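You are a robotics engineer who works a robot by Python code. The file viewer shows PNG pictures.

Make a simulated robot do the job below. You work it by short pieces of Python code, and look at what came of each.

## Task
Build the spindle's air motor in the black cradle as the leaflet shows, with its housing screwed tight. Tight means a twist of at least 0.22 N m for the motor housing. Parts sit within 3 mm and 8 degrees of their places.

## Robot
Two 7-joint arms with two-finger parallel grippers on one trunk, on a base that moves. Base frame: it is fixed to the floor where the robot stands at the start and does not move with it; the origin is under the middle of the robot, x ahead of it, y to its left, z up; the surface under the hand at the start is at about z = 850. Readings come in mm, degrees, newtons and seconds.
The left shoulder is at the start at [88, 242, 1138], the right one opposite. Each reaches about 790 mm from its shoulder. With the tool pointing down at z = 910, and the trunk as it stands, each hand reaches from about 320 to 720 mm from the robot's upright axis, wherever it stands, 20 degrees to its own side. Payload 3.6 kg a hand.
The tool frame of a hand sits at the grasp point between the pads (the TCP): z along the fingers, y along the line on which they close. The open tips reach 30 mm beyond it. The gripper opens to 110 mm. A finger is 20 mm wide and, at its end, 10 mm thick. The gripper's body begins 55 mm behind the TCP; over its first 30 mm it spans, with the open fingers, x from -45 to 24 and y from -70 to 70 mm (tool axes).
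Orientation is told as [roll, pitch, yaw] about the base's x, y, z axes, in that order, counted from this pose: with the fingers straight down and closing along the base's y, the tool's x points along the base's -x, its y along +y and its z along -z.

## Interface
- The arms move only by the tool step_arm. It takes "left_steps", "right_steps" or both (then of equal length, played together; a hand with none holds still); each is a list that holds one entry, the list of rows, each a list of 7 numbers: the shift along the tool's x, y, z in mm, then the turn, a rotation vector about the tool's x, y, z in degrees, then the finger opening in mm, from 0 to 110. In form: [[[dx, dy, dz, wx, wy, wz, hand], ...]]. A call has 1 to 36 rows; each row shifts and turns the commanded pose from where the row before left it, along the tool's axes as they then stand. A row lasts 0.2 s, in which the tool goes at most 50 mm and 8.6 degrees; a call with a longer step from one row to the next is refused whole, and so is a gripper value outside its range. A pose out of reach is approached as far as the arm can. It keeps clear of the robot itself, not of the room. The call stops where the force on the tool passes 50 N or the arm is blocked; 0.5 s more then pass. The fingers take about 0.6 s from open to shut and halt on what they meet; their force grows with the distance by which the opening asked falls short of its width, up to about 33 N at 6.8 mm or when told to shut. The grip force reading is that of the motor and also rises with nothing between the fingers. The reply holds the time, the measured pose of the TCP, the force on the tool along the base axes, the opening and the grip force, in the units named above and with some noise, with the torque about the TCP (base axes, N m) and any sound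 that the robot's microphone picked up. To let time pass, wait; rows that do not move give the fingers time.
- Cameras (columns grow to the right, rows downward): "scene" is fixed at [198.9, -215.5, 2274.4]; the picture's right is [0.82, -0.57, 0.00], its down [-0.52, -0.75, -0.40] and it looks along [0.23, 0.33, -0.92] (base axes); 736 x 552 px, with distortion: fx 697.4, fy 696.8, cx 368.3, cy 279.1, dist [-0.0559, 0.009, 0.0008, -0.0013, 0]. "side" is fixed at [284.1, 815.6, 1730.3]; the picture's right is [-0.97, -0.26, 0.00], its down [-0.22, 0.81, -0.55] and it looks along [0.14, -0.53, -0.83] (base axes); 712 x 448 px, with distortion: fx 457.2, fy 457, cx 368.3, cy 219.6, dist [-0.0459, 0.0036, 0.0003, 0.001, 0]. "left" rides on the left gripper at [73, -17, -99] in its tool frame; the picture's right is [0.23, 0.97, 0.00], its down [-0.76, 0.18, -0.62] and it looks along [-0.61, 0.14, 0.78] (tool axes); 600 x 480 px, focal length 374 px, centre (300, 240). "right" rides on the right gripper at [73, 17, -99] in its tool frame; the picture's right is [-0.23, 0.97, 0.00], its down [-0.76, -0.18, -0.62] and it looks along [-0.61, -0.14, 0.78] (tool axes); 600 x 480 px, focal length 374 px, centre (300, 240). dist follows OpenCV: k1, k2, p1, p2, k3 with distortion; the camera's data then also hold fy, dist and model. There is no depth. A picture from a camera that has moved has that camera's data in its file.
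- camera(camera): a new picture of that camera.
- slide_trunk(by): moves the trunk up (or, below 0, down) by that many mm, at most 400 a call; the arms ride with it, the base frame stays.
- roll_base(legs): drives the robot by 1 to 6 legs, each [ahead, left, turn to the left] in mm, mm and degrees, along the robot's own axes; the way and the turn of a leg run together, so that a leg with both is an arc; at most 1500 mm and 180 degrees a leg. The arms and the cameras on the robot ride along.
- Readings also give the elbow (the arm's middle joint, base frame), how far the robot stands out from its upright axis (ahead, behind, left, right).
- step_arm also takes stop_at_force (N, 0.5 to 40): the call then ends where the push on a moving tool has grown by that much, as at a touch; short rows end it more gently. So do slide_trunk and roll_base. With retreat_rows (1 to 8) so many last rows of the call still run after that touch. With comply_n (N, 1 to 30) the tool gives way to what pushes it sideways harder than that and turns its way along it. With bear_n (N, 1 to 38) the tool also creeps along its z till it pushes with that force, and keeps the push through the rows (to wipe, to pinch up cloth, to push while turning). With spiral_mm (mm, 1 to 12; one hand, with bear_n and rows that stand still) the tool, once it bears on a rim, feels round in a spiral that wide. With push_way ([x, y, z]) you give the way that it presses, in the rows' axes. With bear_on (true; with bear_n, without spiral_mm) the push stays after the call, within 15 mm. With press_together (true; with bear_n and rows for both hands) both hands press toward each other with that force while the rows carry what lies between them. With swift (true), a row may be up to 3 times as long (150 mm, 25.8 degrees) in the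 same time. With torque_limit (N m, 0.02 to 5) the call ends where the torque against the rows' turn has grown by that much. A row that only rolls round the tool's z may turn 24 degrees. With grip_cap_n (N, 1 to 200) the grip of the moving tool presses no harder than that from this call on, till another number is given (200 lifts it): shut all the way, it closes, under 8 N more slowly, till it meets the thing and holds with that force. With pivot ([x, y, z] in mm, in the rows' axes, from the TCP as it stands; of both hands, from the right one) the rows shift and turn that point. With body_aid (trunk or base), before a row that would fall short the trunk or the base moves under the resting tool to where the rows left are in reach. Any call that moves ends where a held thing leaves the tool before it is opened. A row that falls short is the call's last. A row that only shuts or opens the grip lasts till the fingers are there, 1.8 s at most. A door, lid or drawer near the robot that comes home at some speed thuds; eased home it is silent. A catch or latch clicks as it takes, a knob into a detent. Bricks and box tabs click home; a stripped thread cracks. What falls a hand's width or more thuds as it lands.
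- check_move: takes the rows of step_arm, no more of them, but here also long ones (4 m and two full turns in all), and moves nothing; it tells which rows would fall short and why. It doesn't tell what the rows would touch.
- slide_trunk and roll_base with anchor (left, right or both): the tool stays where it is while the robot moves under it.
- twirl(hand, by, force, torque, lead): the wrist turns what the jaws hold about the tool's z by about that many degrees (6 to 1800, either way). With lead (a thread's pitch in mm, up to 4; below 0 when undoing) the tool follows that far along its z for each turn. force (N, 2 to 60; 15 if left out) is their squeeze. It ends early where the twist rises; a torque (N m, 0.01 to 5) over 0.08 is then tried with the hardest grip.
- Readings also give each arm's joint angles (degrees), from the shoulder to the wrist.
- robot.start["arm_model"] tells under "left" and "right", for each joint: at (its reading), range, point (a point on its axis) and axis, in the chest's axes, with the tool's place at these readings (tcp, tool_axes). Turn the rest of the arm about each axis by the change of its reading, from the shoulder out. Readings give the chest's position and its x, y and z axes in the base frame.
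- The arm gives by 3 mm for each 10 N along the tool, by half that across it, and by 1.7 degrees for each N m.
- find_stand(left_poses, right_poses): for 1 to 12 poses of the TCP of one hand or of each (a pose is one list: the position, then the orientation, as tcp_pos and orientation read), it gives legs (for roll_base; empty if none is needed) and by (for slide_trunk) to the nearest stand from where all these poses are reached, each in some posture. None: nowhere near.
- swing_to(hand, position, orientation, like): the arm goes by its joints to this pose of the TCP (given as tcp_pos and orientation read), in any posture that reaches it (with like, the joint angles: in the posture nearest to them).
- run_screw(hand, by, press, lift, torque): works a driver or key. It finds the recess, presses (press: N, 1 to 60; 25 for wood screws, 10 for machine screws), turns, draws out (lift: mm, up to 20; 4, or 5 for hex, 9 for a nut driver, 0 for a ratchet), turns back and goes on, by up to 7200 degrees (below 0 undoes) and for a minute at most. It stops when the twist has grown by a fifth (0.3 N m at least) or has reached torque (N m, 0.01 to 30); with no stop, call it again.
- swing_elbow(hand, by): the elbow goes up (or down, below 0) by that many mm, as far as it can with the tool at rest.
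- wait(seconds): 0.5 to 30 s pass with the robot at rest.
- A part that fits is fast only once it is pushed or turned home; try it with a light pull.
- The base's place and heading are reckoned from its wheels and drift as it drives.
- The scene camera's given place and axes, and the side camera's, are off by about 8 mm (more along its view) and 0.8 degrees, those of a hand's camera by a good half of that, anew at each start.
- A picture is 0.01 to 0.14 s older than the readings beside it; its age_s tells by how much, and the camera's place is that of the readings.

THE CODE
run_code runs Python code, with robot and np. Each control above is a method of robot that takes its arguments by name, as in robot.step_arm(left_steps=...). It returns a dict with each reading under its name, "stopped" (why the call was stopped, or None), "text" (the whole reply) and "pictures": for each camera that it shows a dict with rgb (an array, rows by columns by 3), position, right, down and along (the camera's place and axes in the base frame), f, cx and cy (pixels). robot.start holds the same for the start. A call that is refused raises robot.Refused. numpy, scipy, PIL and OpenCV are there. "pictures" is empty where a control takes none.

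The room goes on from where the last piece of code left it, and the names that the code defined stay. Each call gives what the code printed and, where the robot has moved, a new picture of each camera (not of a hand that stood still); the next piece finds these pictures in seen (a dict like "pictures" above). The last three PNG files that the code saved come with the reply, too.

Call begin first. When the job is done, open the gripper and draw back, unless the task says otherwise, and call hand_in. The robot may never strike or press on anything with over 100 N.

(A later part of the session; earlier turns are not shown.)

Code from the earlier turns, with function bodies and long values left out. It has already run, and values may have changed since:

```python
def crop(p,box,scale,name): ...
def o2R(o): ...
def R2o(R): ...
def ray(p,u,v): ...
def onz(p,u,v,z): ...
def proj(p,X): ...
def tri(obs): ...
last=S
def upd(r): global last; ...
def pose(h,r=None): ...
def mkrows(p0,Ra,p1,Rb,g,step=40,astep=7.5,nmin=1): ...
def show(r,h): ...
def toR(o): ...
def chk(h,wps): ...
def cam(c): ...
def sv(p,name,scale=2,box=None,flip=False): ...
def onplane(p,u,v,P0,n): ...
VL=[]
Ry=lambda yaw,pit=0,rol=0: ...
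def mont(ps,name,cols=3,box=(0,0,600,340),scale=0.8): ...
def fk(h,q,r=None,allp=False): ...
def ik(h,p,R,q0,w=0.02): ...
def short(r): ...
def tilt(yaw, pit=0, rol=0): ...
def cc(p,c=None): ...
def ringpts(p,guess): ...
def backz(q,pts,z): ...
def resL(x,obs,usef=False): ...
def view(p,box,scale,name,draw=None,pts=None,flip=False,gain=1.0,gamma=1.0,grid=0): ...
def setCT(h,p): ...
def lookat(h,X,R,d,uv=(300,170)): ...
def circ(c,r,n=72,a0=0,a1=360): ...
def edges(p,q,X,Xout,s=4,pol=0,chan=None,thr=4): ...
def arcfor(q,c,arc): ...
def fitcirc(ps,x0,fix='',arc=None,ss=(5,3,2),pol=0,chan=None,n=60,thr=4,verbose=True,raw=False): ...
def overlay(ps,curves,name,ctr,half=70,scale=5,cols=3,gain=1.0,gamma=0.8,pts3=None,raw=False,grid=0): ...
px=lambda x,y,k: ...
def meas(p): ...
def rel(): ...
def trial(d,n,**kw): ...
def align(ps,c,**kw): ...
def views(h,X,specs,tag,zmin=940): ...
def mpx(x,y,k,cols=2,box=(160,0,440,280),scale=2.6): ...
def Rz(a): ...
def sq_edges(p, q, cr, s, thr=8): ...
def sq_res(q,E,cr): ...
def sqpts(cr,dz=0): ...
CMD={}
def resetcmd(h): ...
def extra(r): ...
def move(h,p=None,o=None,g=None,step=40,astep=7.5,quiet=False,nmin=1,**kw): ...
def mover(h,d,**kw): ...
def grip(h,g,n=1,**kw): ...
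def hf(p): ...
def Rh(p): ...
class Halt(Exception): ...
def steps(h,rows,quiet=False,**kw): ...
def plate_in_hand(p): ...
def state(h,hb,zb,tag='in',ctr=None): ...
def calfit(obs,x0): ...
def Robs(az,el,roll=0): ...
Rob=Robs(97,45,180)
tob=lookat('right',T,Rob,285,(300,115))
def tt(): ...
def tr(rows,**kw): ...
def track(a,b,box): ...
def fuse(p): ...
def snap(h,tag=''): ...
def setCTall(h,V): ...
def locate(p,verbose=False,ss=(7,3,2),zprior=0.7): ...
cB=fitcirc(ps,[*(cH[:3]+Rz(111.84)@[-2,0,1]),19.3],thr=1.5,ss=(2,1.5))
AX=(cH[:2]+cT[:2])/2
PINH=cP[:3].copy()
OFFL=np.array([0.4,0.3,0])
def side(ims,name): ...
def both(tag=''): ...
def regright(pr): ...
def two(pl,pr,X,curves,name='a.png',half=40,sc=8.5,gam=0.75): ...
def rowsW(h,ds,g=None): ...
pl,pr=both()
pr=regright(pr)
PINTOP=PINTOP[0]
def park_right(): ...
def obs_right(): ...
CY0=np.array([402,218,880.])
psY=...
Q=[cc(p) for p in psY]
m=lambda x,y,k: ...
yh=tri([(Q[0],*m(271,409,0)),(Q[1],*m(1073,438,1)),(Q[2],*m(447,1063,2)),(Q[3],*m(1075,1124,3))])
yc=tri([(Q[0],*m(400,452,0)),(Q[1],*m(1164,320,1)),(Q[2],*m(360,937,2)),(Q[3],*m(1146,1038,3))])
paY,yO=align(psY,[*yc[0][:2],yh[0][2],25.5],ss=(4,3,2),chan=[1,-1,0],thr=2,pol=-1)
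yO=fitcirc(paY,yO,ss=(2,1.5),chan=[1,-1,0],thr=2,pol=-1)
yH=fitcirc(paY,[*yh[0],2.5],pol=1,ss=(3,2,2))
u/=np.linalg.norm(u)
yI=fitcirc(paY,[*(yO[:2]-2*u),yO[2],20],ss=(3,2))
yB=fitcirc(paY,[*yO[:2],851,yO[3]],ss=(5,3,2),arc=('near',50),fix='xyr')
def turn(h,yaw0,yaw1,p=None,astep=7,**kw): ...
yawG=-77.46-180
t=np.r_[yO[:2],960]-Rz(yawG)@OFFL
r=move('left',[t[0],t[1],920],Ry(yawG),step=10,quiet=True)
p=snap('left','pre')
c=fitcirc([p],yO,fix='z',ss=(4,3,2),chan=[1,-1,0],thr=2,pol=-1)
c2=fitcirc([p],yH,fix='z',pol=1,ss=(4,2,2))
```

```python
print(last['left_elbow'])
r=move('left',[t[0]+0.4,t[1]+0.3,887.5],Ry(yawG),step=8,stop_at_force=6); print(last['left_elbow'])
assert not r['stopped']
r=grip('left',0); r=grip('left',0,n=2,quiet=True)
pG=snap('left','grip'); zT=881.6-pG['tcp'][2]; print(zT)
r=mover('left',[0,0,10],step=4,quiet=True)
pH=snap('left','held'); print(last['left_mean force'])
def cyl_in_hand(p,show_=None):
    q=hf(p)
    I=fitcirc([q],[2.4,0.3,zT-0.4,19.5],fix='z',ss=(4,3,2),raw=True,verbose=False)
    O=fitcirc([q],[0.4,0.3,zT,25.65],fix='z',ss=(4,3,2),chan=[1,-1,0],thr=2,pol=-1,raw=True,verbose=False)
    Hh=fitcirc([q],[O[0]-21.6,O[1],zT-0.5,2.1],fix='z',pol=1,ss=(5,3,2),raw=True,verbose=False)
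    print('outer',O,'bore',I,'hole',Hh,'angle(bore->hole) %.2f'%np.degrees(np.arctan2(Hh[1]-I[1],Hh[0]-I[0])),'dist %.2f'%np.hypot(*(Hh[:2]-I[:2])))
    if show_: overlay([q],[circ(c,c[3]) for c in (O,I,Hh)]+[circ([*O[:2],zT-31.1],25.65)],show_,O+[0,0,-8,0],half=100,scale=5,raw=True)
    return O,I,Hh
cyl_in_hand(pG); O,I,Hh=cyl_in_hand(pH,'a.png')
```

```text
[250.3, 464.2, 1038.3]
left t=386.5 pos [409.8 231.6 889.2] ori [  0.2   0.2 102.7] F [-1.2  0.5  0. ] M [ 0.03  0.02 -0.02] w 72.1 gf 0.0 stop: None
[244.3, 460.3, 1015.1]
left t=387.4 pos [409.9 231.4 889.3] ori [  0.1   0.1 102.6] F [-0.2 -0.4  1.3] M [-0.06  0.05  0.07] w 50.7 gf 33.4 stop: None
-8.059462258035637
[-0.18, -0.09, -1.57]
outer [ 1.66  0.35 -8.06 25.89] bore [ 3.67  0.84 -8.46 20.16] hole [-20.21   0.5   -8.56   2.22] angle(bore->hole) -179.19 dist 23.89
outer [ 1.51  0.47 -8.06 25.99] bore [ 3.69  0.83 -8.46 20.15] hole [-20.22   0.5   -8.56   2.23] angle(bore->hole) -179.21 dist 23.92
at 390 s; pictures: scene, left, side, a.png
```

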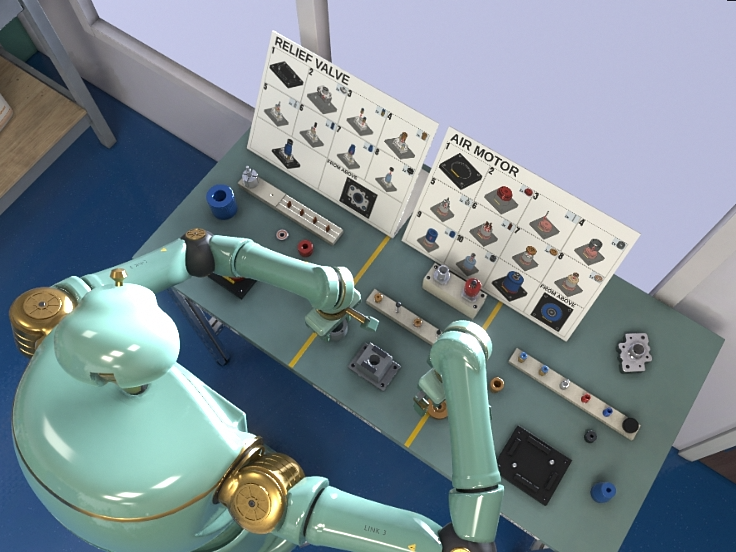

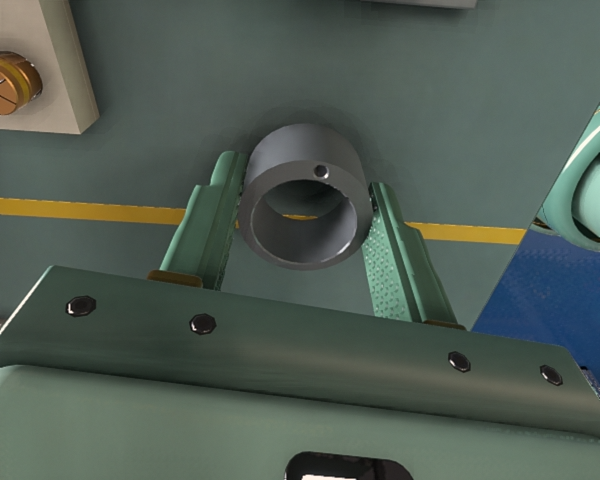

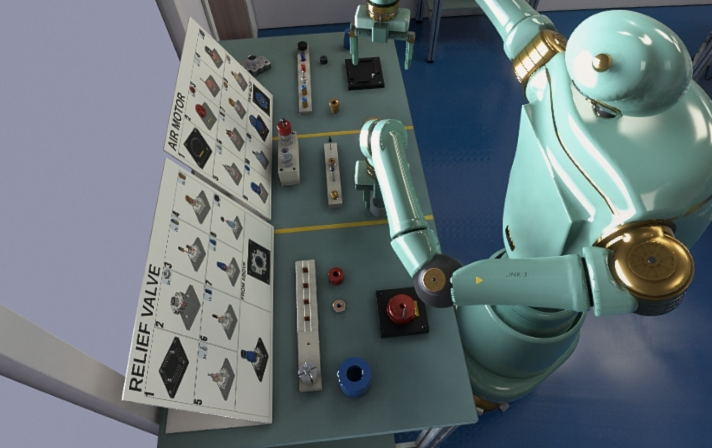

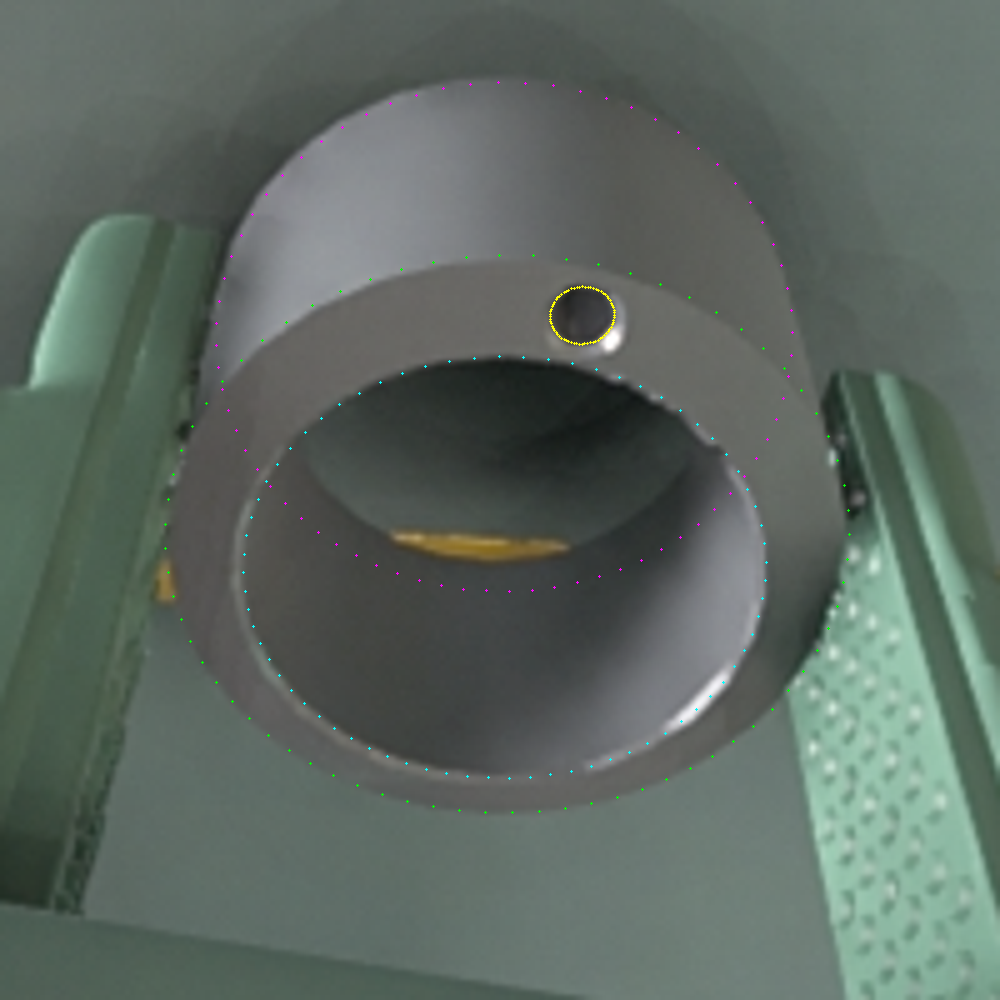

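```python
q=hf(pH); Oz=fitcirc([q],[1,0.4,-7,25.66],fix='r',ss=(3,2),chan=[1,-1,0],thr=2,pol=-1,raw=True)
zT=-7.0
O,I,Hh=cyl_in_hand(pH)
yawP=112-180-0.5
r=mover('left',[-10,25,0],step=8,quiet=True)
r=turn('left',yawG,yawP,astep=6); show(r,'left')
cyl_in_hand(snap('left'))
r=move('left',[370,340,905],step=12,quiet=True)
r=move('left',[350,380,975],step=10,quiet=True)
hB=np.r_[Hh[:2],zT-31.1]   # hole's lower mouth in the hand
tgt=PINTOP-Rz(yawP)@hB
r=move('left',tgt+[0,0,9],Ry(yawP),step=10)
obs_right()
pl,pr=both(); pr=regright(pr); O,I,Hh=cyl_in_hand(pl)
X=pl['tcp']+Rh(pl)@hB; print('mouth - pin top',X-PINTOP,'centre - axis',(pl['tcp']+Rh(pl)@O[:3])[:2]-AX)
def W(p,x): return p['tcp']+Rh(p)@np.array(x[:3])
two(pl,pr,X,[circ(PINTOP,2),circ(W(pl,[*O[:2],zT-31.1]),25.65),circ(W(pl,O),25.65),circ(X,2.2),circ(PINH,2.2)],half=70,sc=5)
```

```text
circle [ 0.48  0.2  -6.59 25.66] n [39] mad 0.11
outer [ 0.76  0.28 -7.   25.75] bore [ 2.93  0.64 -7.4  19.97] hole [-20.77   0.31  -7.5    2.21] angle(bore->hole) -179.20 dist 23.70
left t=398.4 pos [402.  255.8 897.4] ori [  0.1   0.1 -68.3] F [ 0.3 -0.6 -2. ] M [-0.04 -0.02  0.  ] w 50.7 gf 32.7 stop: None
outer [ 0.89  0.22 -7.   25.75] bore [ 2.9   0.22 -7.4  19.61] hole [-20.76   0.44  -7.5    2.16] angle(bore->hole) 179.48 dist 23.66
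left t=405.3 pos [304.8 468.8 974.2] ori [  0.1   0.  -68.4] F [-0.5  0.1 -1.5] M [ 0.    0.03 -0.02] w 50.7 gf 32.2 stop: None
locate off [0.04 0.25 1.35] inliers [(0, 31), (1, 4), (2, 40), (3, 20)]
locate off [-0.57 -0.67  0.47] inliers [(0, 40), (1, 16), (2, 6), (3, 23)]
outer [ 0.88  0.33 -7.   25.73] bore [ 2.94  0.18 -7.4  19.63] hole [-20.72   0.47  -7.5    2.12] angle(bore->hole) 179.30 dist 23.66
mouth - pin top [ 0.    0.97 10.01] centre - axis [0.84 0.39]
at 410 s; pictures: scene, right, left, side, a.png
```

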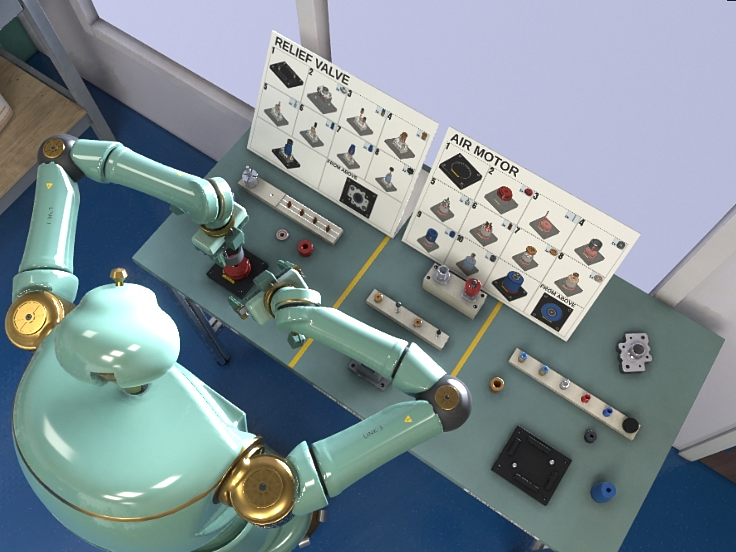

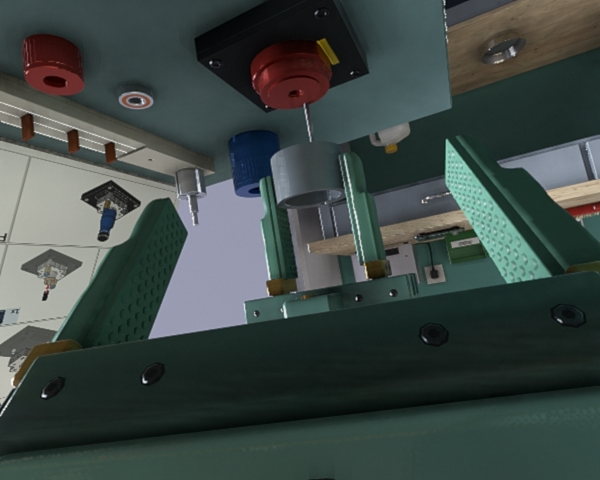

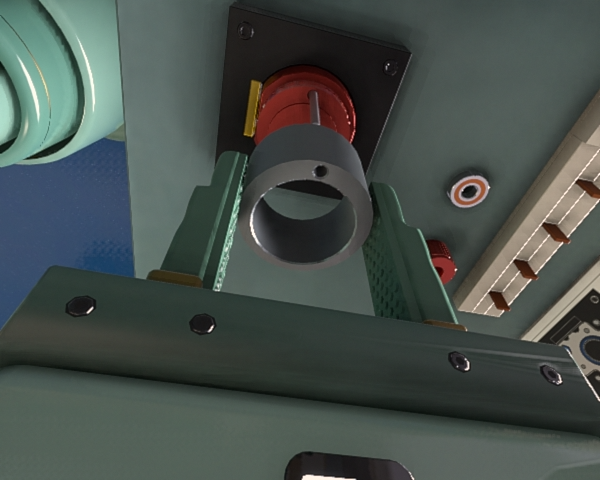

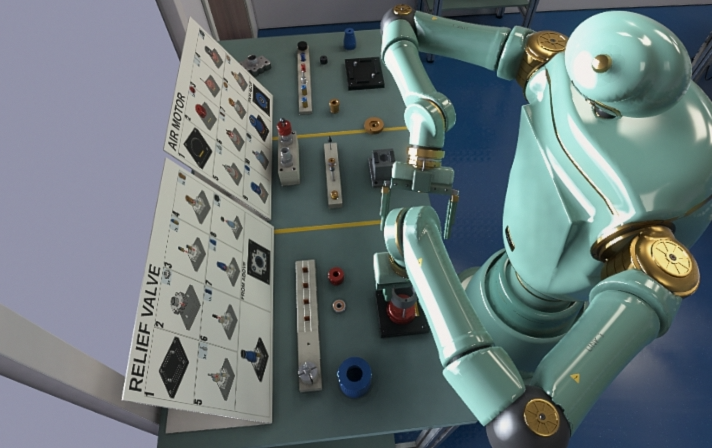

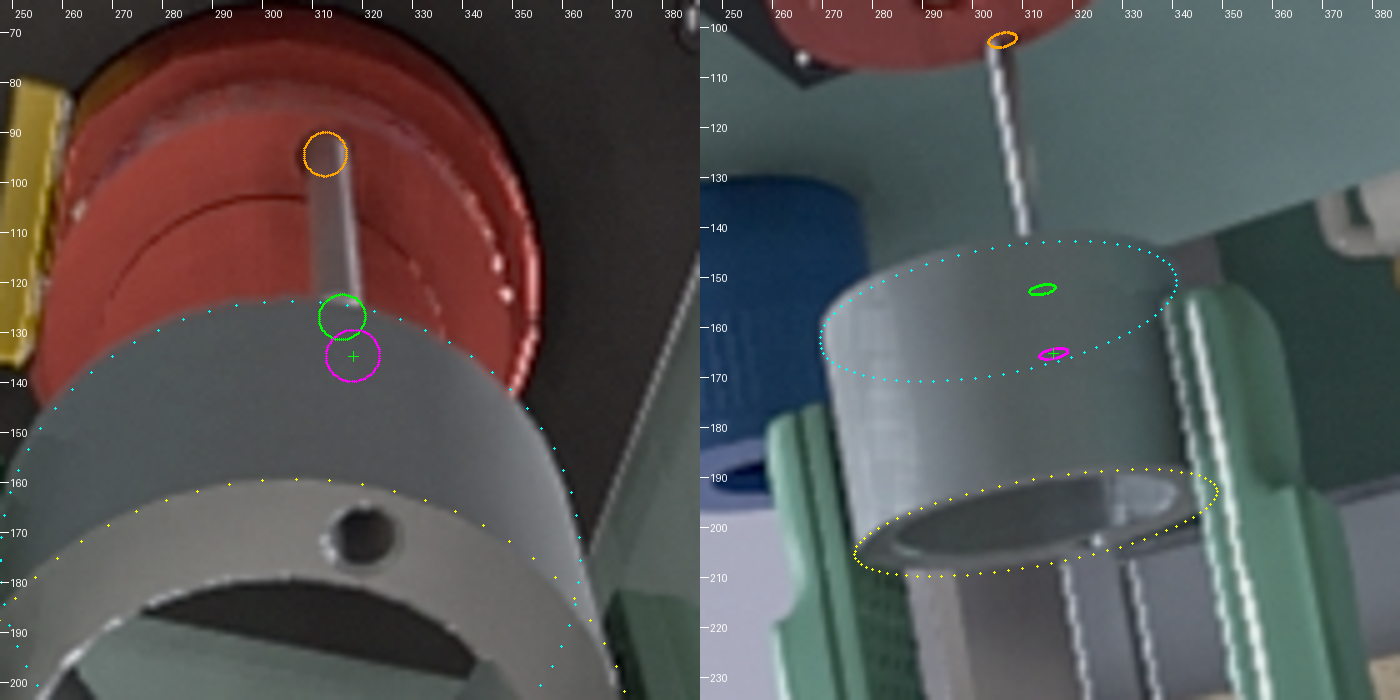

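```python
PINTOP=np.array([297.6,487.3,927.3]); hB=np.r_[-20.75,0.42,zT-31.1]
def servo(h,hpt,target,dz,tol=0.45,n=4,verbose=True):
    for i in range(n):
        pl=locate(snap(h)); X=W(pl,hpt); e=X-np.array(target)-[0,0,dz]
        if verbose: print('  servo err',e,'F',last[h+'_mean force'])
        if np.hypot(*e[:2])<tol and abs(e[2])<1.0: break
        if i==n-1: break
        g=1.0 if (np.hypot(*e[:2])>1.2 or i==0) else 0.7
        d=-e*np.array([g,g,1])
        if np.linalg.norm(d)<1.3:   # under the arm's dead band: go by way of a small lift
            steps(h,rowsW(h,[d+[0,0,1.5],(0,0,0),(0,0,-1.5)]),quiet=True)
        else: steps(h,rowsW(h,[d/2,d/2]),quiet=True)
    return pl,e
pl,e=servo('left',hB,PINTOP,2.5)
r=steps('left',rowsW('left',[(-e[0]*0.5,-e[1]*0.5,-1)]+[(0,0,-1)]*11),stop_at_force=5)
pl,pr=both(); pr=regright(pr); X=W(pl,hB); print('mouth - pin top',X-PINTOP,last['left_mean force']); cyl_in_hand(pl);
```

```text
servo err [0.7  0.87 7.53] F [-0.45, -0.46, -1.91]
  servo err [ 0.44 -1.08 -0.08] F [0.19, -0.18, -1.56]
  servo err [ 0.16 -0.11 -0.95] F [0.24, -0.11, -1.45]
left t=415.6 pos [306.4 465.8 954.9] ori [  0.1   0.1 -68.4] F [-0.2 -0.2 -0.8] M [ 0.01 -0.01 -0.02] w 50.7 gf 32.8 stop: None
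locate off [0.3  0.6  0.81] inliers [(0, 29), (1, 13), (2, 40), (3, 19)]
locate off [-0.65 -0.65  0.52] inliers [(0, 40), (1, 16), (2, 9), (3, 23)]
mouth - pin top [  1.03  -1.24 -10.25] [-0.47, -0.13, -1.92]
outer [ 0.89  0.33 -7.   25.74] bore [ 2.92  0.21 -7.4  19.6 ] hole [-20.77   0.53  -7.5    2.09] angle(bore->hole) 179.21 dist 23.70
at 416 s; pictures: scene, left, side
```

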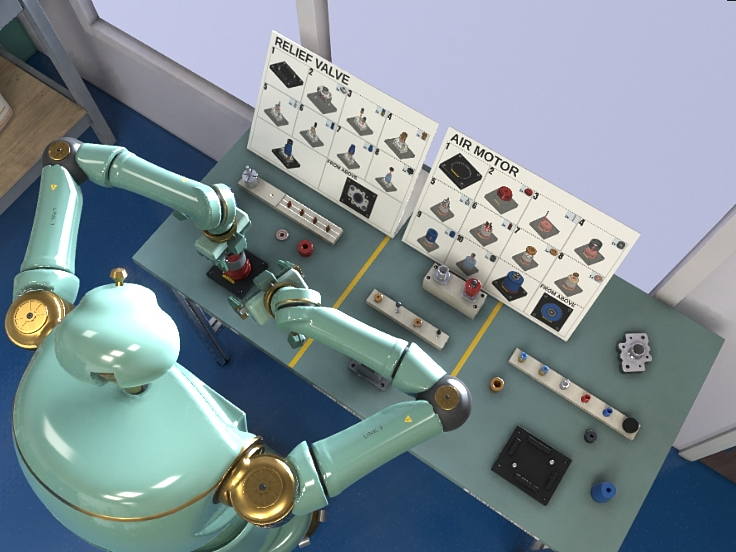

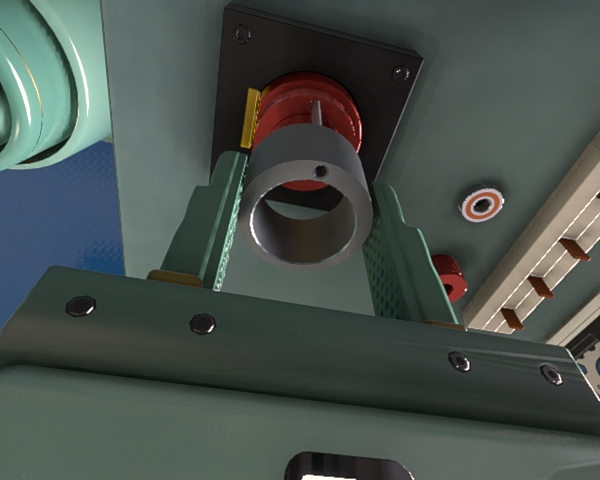

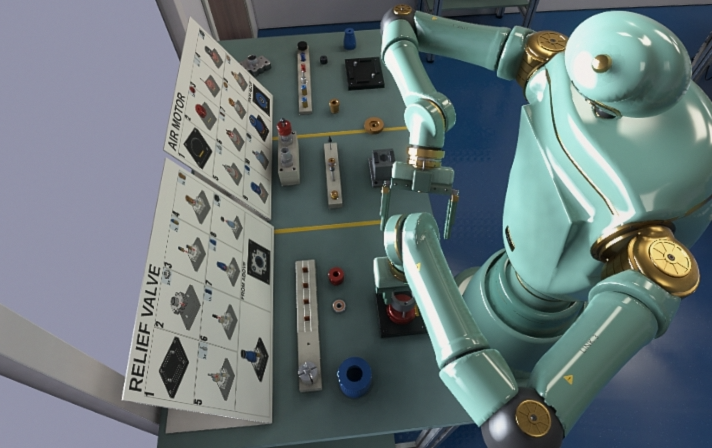

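```python
r=steps('left',rowsW('left',[(-0.3,0.4,-2)]*2+[(0,0,-2)]*10),stop_at_force=6)
pl,pr=both(); pr=regright(pr); X=W(pl,hB); O,I,Hh=cyl_in_hand(pl)
print('mouth - pin hole',X-PINH,'centre - axis',W(pl,O)[:2]-AX,'bore - boss',W(pl,I)[:2]-cB[:2],last['left_mean force'])
two(pl,pr,np.r_[AX,900],[circ([*AX,886.6],25.8),circ(W(pl,[*O[:2],zT-31.1]),25.65),circ(W(pl,O),25.65)],half=80,sc=4.4)
```

```text
left t=419.0 pos [305.2 468.5 930.4] ori [  0.1   0.  -68.4] F [ 0.7  0.1 -1.1] M [-0.04  0.    0.05] w 50.7 gf 33.6 stop: None
locate off [-0.06 -0.35 -0.13] inliers [(0, 23), (1, 38), (2, 33), (3, 1)]
locate off [-0.63 -0.68  0.52] inliers [(0, 36), (1, 14), (2, 11), (3, 23)]
outer [ 0.81  0.32 -7.   25.75] bore [ 2.97  0.22 -7.4  19.57] hole [-20.35  -0.14  -7.5    2.25] angle(bore->hole) -179.11 dist 23.32
mouth - pin hole [0.01 0.25 6.53] centre - axis [-0.09  0.  ] bore - boss [-0.08 -0.17] [-0.14, -0.05, -1.86]
at 419 s; pictures: scene, left, side, a.png
```

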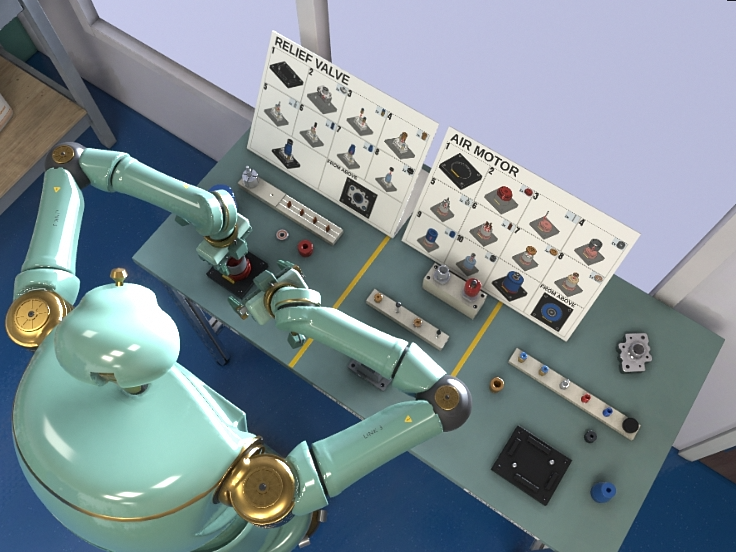

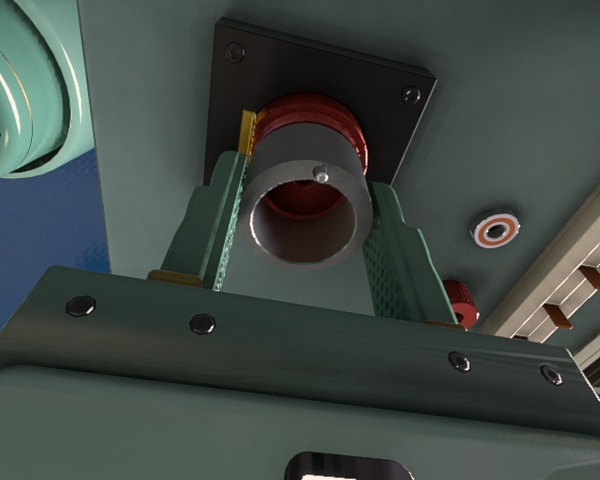

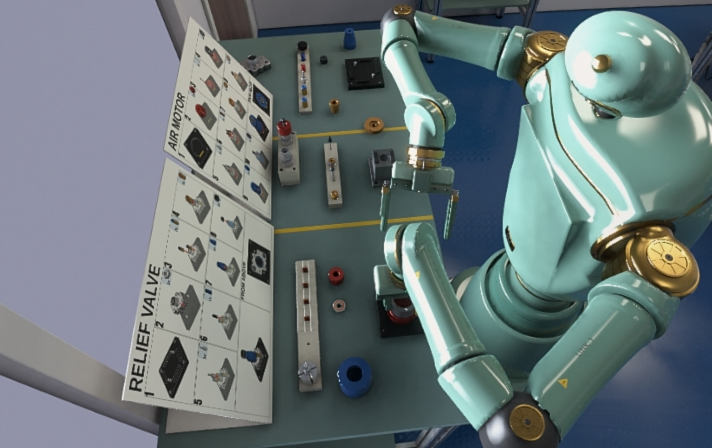

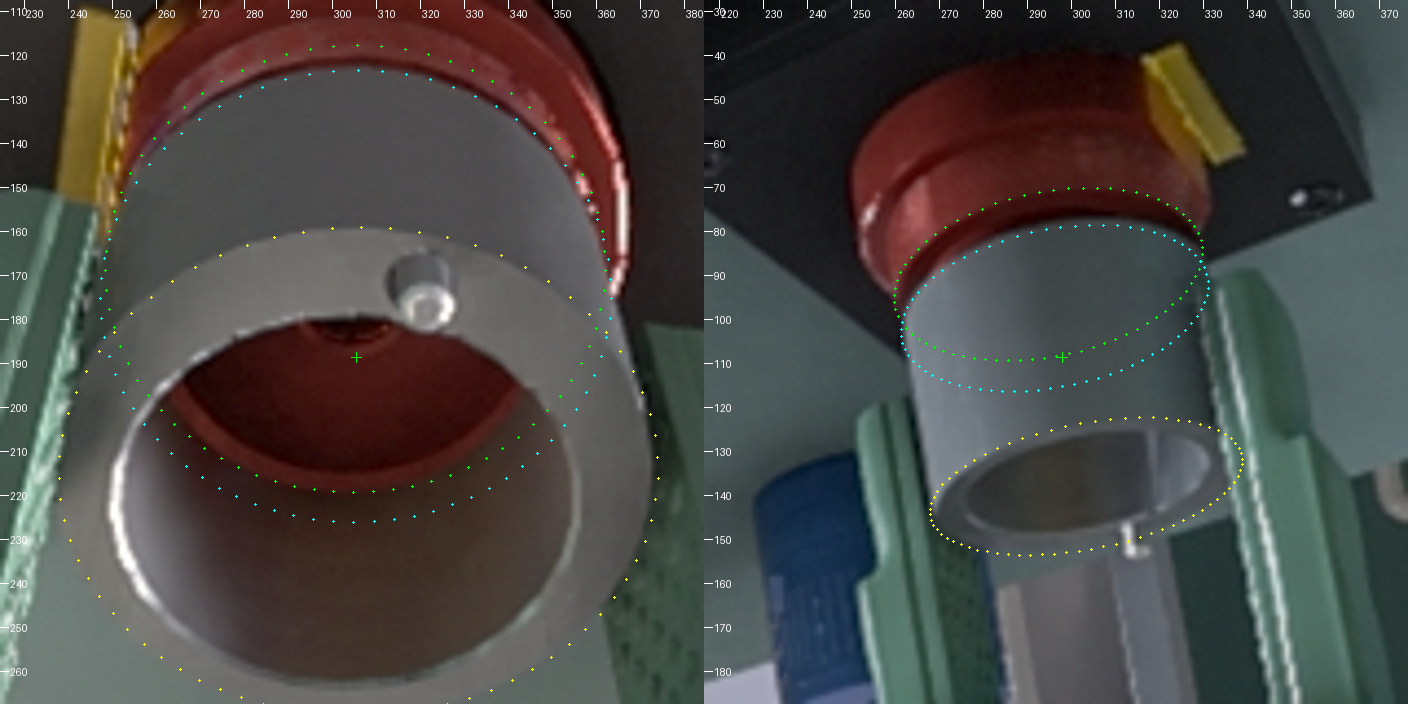

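```python
r=steps('left',rowsW('left',[(0,0,-1)]*11),stop_at_force=8)
r=steps('left',[[0,0,0,0,0,0,0]]*6,bear_n=12,comply_n=3)
pl,pr=both(); pr=regright(pr); X=W(pl,hB); O,I,Hh=cyl_in_hand(pl)
print('mouth - pin hole',X-PINH,'centre - axis',W(pl,O)[:2]-AX,'bore - boss',W(pl,I)[:2]-cB[:2],last['left_mean force'])
two(pl,pr,np.r_[AX,900],[circ([*AX,886.6],25.8),circ(W(pl,O),25.65)],half=80,sc=4.4)
```

```text
left t=421.9 pos [305.  468.8 924.9] ori [  0.1   0.1 -68.4] F [-0.2  0.1 -1.1] M [ 0.04 -0.01  0.  ] w 50.7 gf 32.9 stop: stopped in row 9 (left hand): the force on the tool changed by as much as was asked; the commanded pose now lies on the row's line, as far along as the tool got
   >> stopped in row 9 (left hand): the force on the tool changed by as much as was asked; the commanded pose now lies on the row's line, as far along as the tool got
left t=423.4 pos [304.7 468.7 924.8] ori [  0.2   0.1 -68.4] F [ 0.7 -0.9  8.4] M [0.1  0.05 0.03] w 50.7 gf 33.0 stop: None
locate off [-0.05  0.01  0.35] inliers [(0, 24), (1, 40), (2, 32), (3, 1)]
locate off [-0.36 -0.52  0.46] inliers [(0, 35), (1, 8), (2, 21), (3, 23)]
outer [ 0.89  0.29 -7.   25.73] bore [ 2.97  0.22 -7.4  19.56] hole [-20.3   -0.35  -7.5    2.14] angle(bore->hole) -178.60 dist 23.28
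mouth - pin hole [0.62 0.43 1.38] centre - axis [0.46 0.06] bore - boss [ 0.47 -0.02] [0.43, -1.41, 8.04]
at 424 s; pictures: scene, left, side, a.png
```

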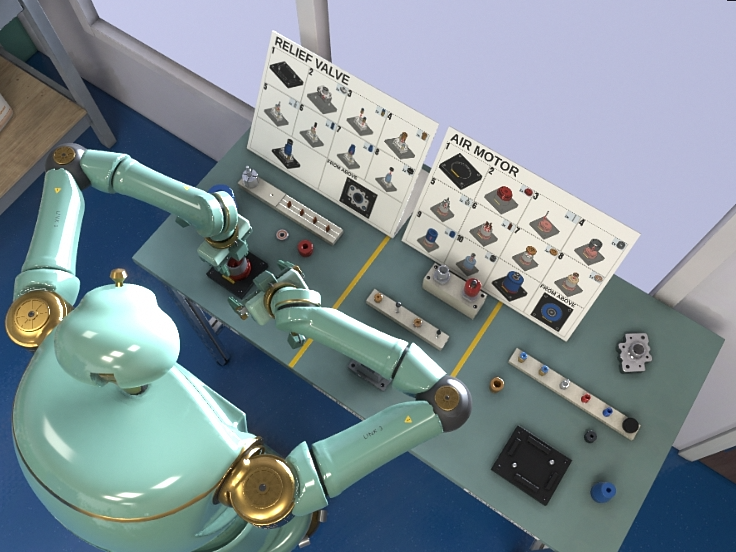

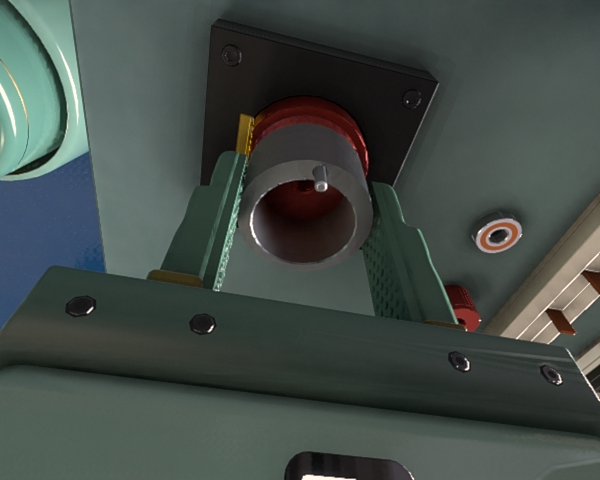

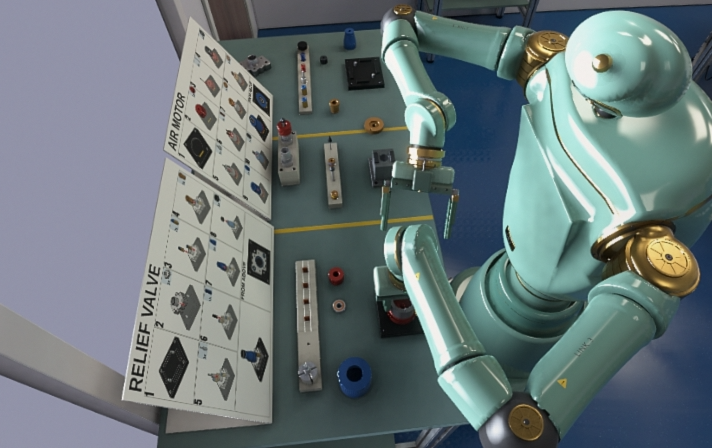

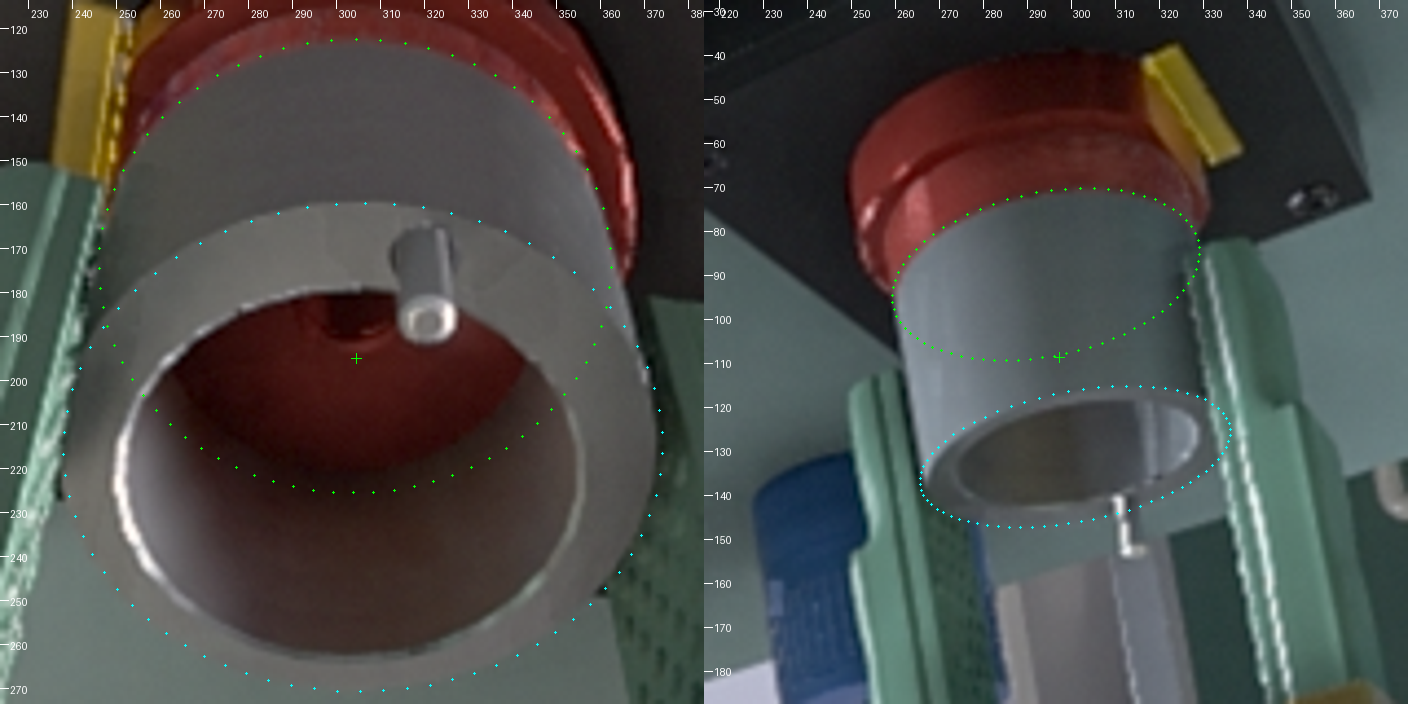

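```python
r=grip('left',72)
r=mover('left',[0,0,50],step=10,quiet=True)
r=grip('left',90,quiet=True)
ps=views('left',[*AX,905],[(tilt(-68),200,(300,150)),(tilt(22),200,(300,150))],'cyl_in',zmin=965)
ps=[locate(p,True) for p in ps]
pl,pr=both(); pr=regright(pr)
cO=fitcirc(ps,[*AX,918,25.65],ss=(3,2),arc=('far',100))
cI=fitcirc(ps,[*cB[:2],917.5,19.6],ss=(3,2))
overlay(ps+[pr],[circ(cO,cO[3]),circ(cI,cI[3]),circ(PINTOP,2)],'a.png',np.r_[AX,905],half=75,scale=3.2)
```

```text
left t=424.9 pos [306.3 469.5 925. ] ori [  0.    0.  -68.4] F [-0.4  0.  -0.2] M [-0.03 -0.01  0.01] w 72.4 gf 0.0 stop: None
left t=431.4 pos [301.6 467.7 975.7] ori [ 0.   0.2 22.1] F [ 0.  -1.1 -0.4] M [ 0.02  0.01 -0.03] w 90.2 gf 0.1 stop: None
[124.7, 39.2, -111.6, 120.9, 129.7, -90.3, 103.7]
locate off [-0.62  0.3   1.58] inliers [(0, 40), (1, 10), (2, 40), (3, 19)]
locate off [ 0.18  0.04 -0.19] inliers [(0, 17), (1, 40), (2, 35), (3, 40)]
locate off [ 0.17  0.   -0.14] inliers [(0, 17), (1, 40), (2, 32), (3, 40)]
locate off [-0.27  0.06  0.05] inliers [(0, 35), (1, 14), (3, 23)]
circle [305.51 467.95 918.06  25.81] n [49, 58] mad 0.07
circle [306.32 466.08 917.97  19.47] n [58, 60] mad 0.10
at 432 s; pictures: scene, left, side, a.png
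```

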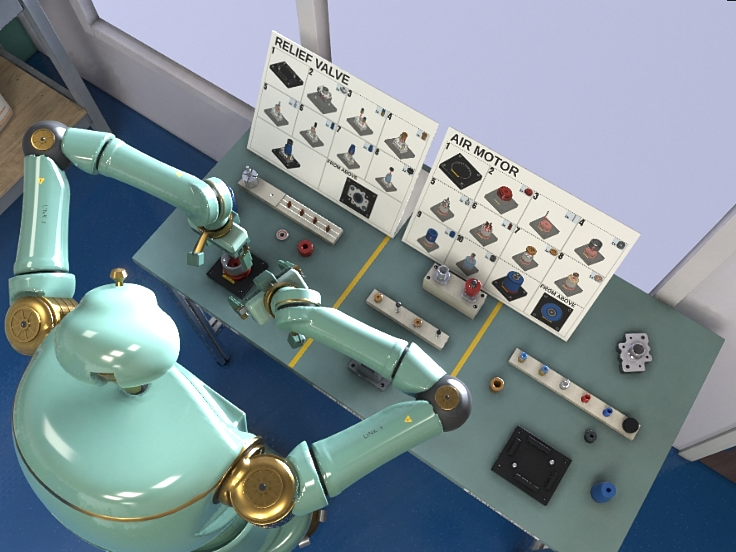

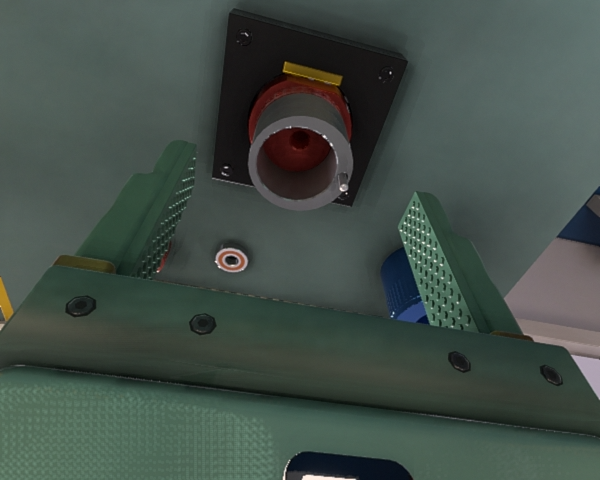

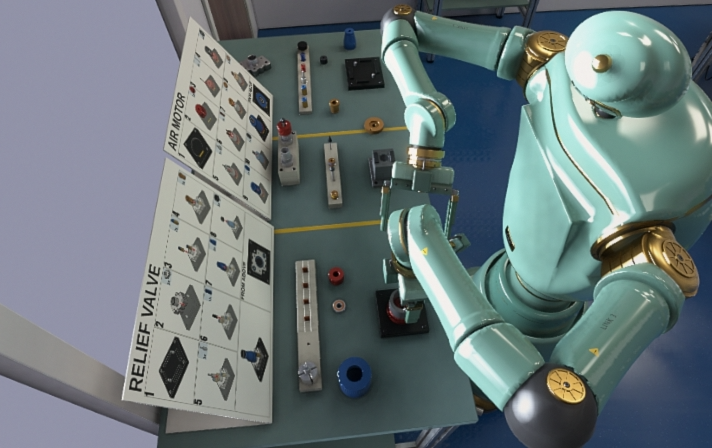

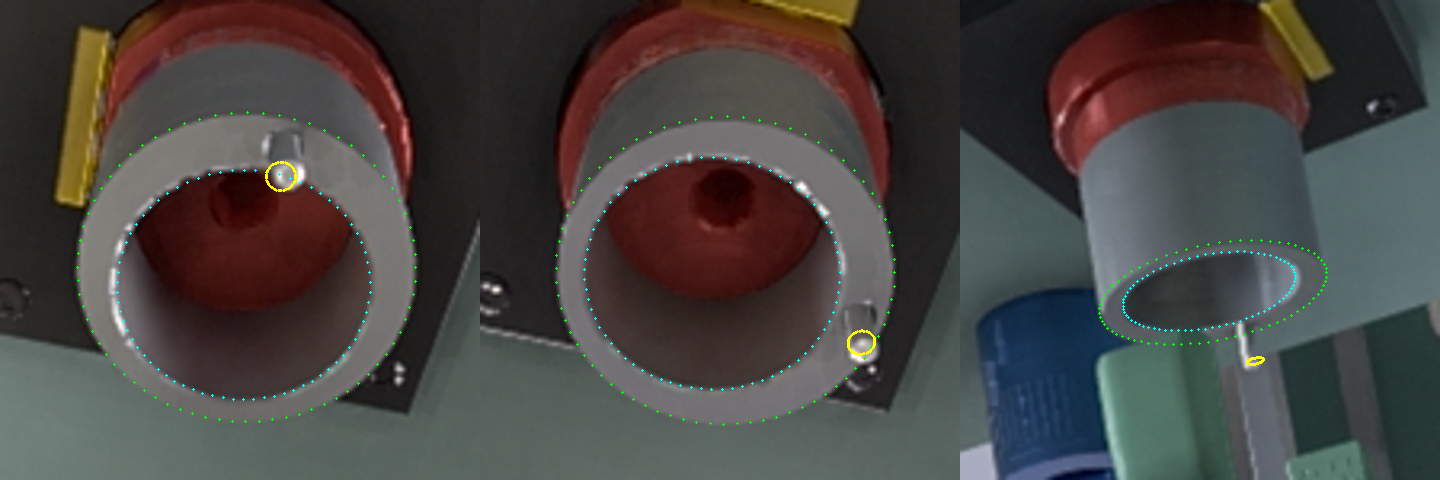

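```python
CYO=cO.copy(); CYI=cI.copy()
r=move('left',[350,490,1000],Ry(22),quiet=True)
V0=tri([(cc(VL[9]),278,222),(cc(VL[13]),332,82)]); print(V0)
VC=V0[0]
psV=views('left',VC+[6,-14,-5],[(tilt(22),180,(300,150)),(tilt(-68),180,(300,150)),(tilt(-68,-25),200,(300,150)),(tilt(-140),180,(300,150))],'vanes',zmin=935)
mont(psV,'a.png',cols=2,box=(150,20,450,280),scale=2.4)
```

```text
(array([495.3 , 504.71, 878.63]), [0.2, 0.2])
Traceback (most recent call last):
  File "code69", line 6, in <module>
    psV=views('left',VC+[6,-14,-5],[(tilt(22),180,(300,150)),(tilt(-68),180,(300,150)),(tilt(-68,-25),200,(300,150)),(tilt(-140),180,(300,150))],'vanes',zmin=935)
  File "code28", line 6, in views
    assert t[2]>=zmin,t
           ^^^^^^^^^^
AssertionError: [504.56 495.34 928.39]
at 433 s; pictures: scene, left, side
```

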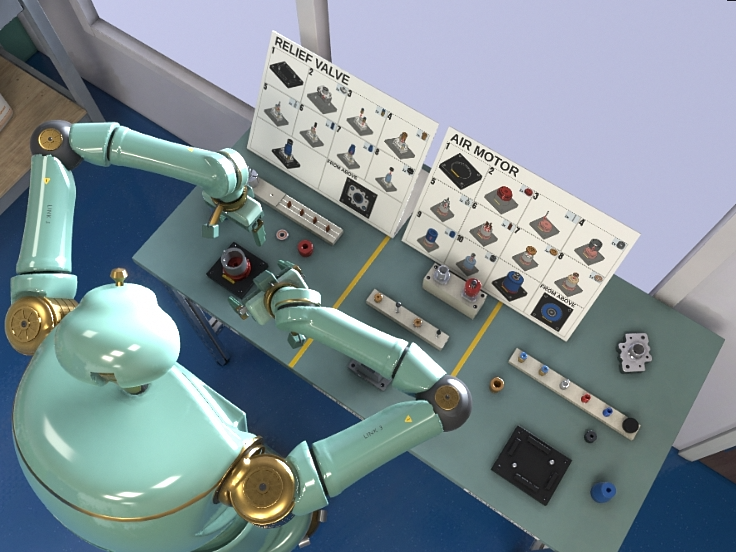

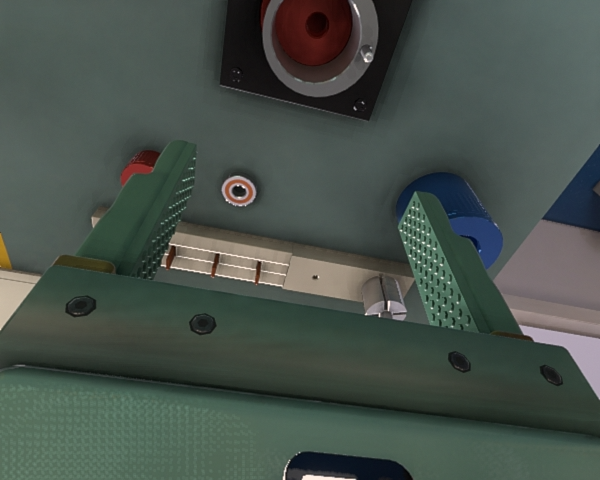

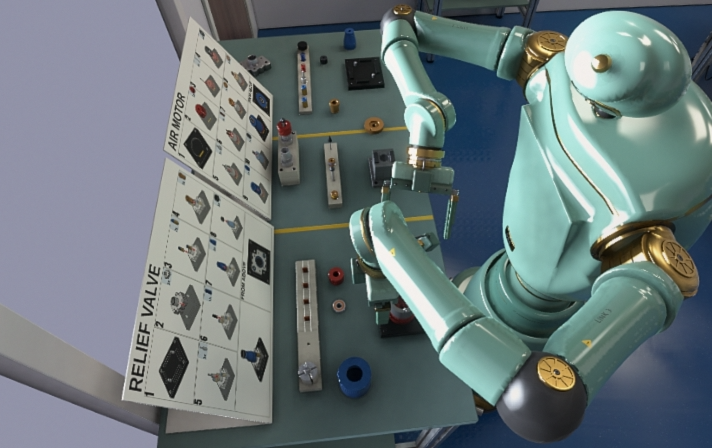

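```python
r=move('left',[490,495,990],Ry(22),quiet=True)
psV=views('left',VC+[6,-14,-5],[(tilt(22),190,(300,150)),(tilt(-68),190,(300,150)),(tilt(-68,-25),215,(300,150)),(tilt(-130),190,(300,150))],'vanes',zmin=935)
mont(psV,'a.png',cols=2,box=(150,20,450,280),scale=2.4)
```

```text
left t=443.7 pos [502.5 489.1 937.6] ori [  -0.1    0.1 -129.8] F [0.8 0.5 0. ] M [-0.03  0.   -0.01] w 90.2 gf 0.1 stop: None
[95.8, 13.4, -80.9, 60.7, 119.8, -115.5, -66.5]
at 444 s; pictures: scene, left, side, a.png
```

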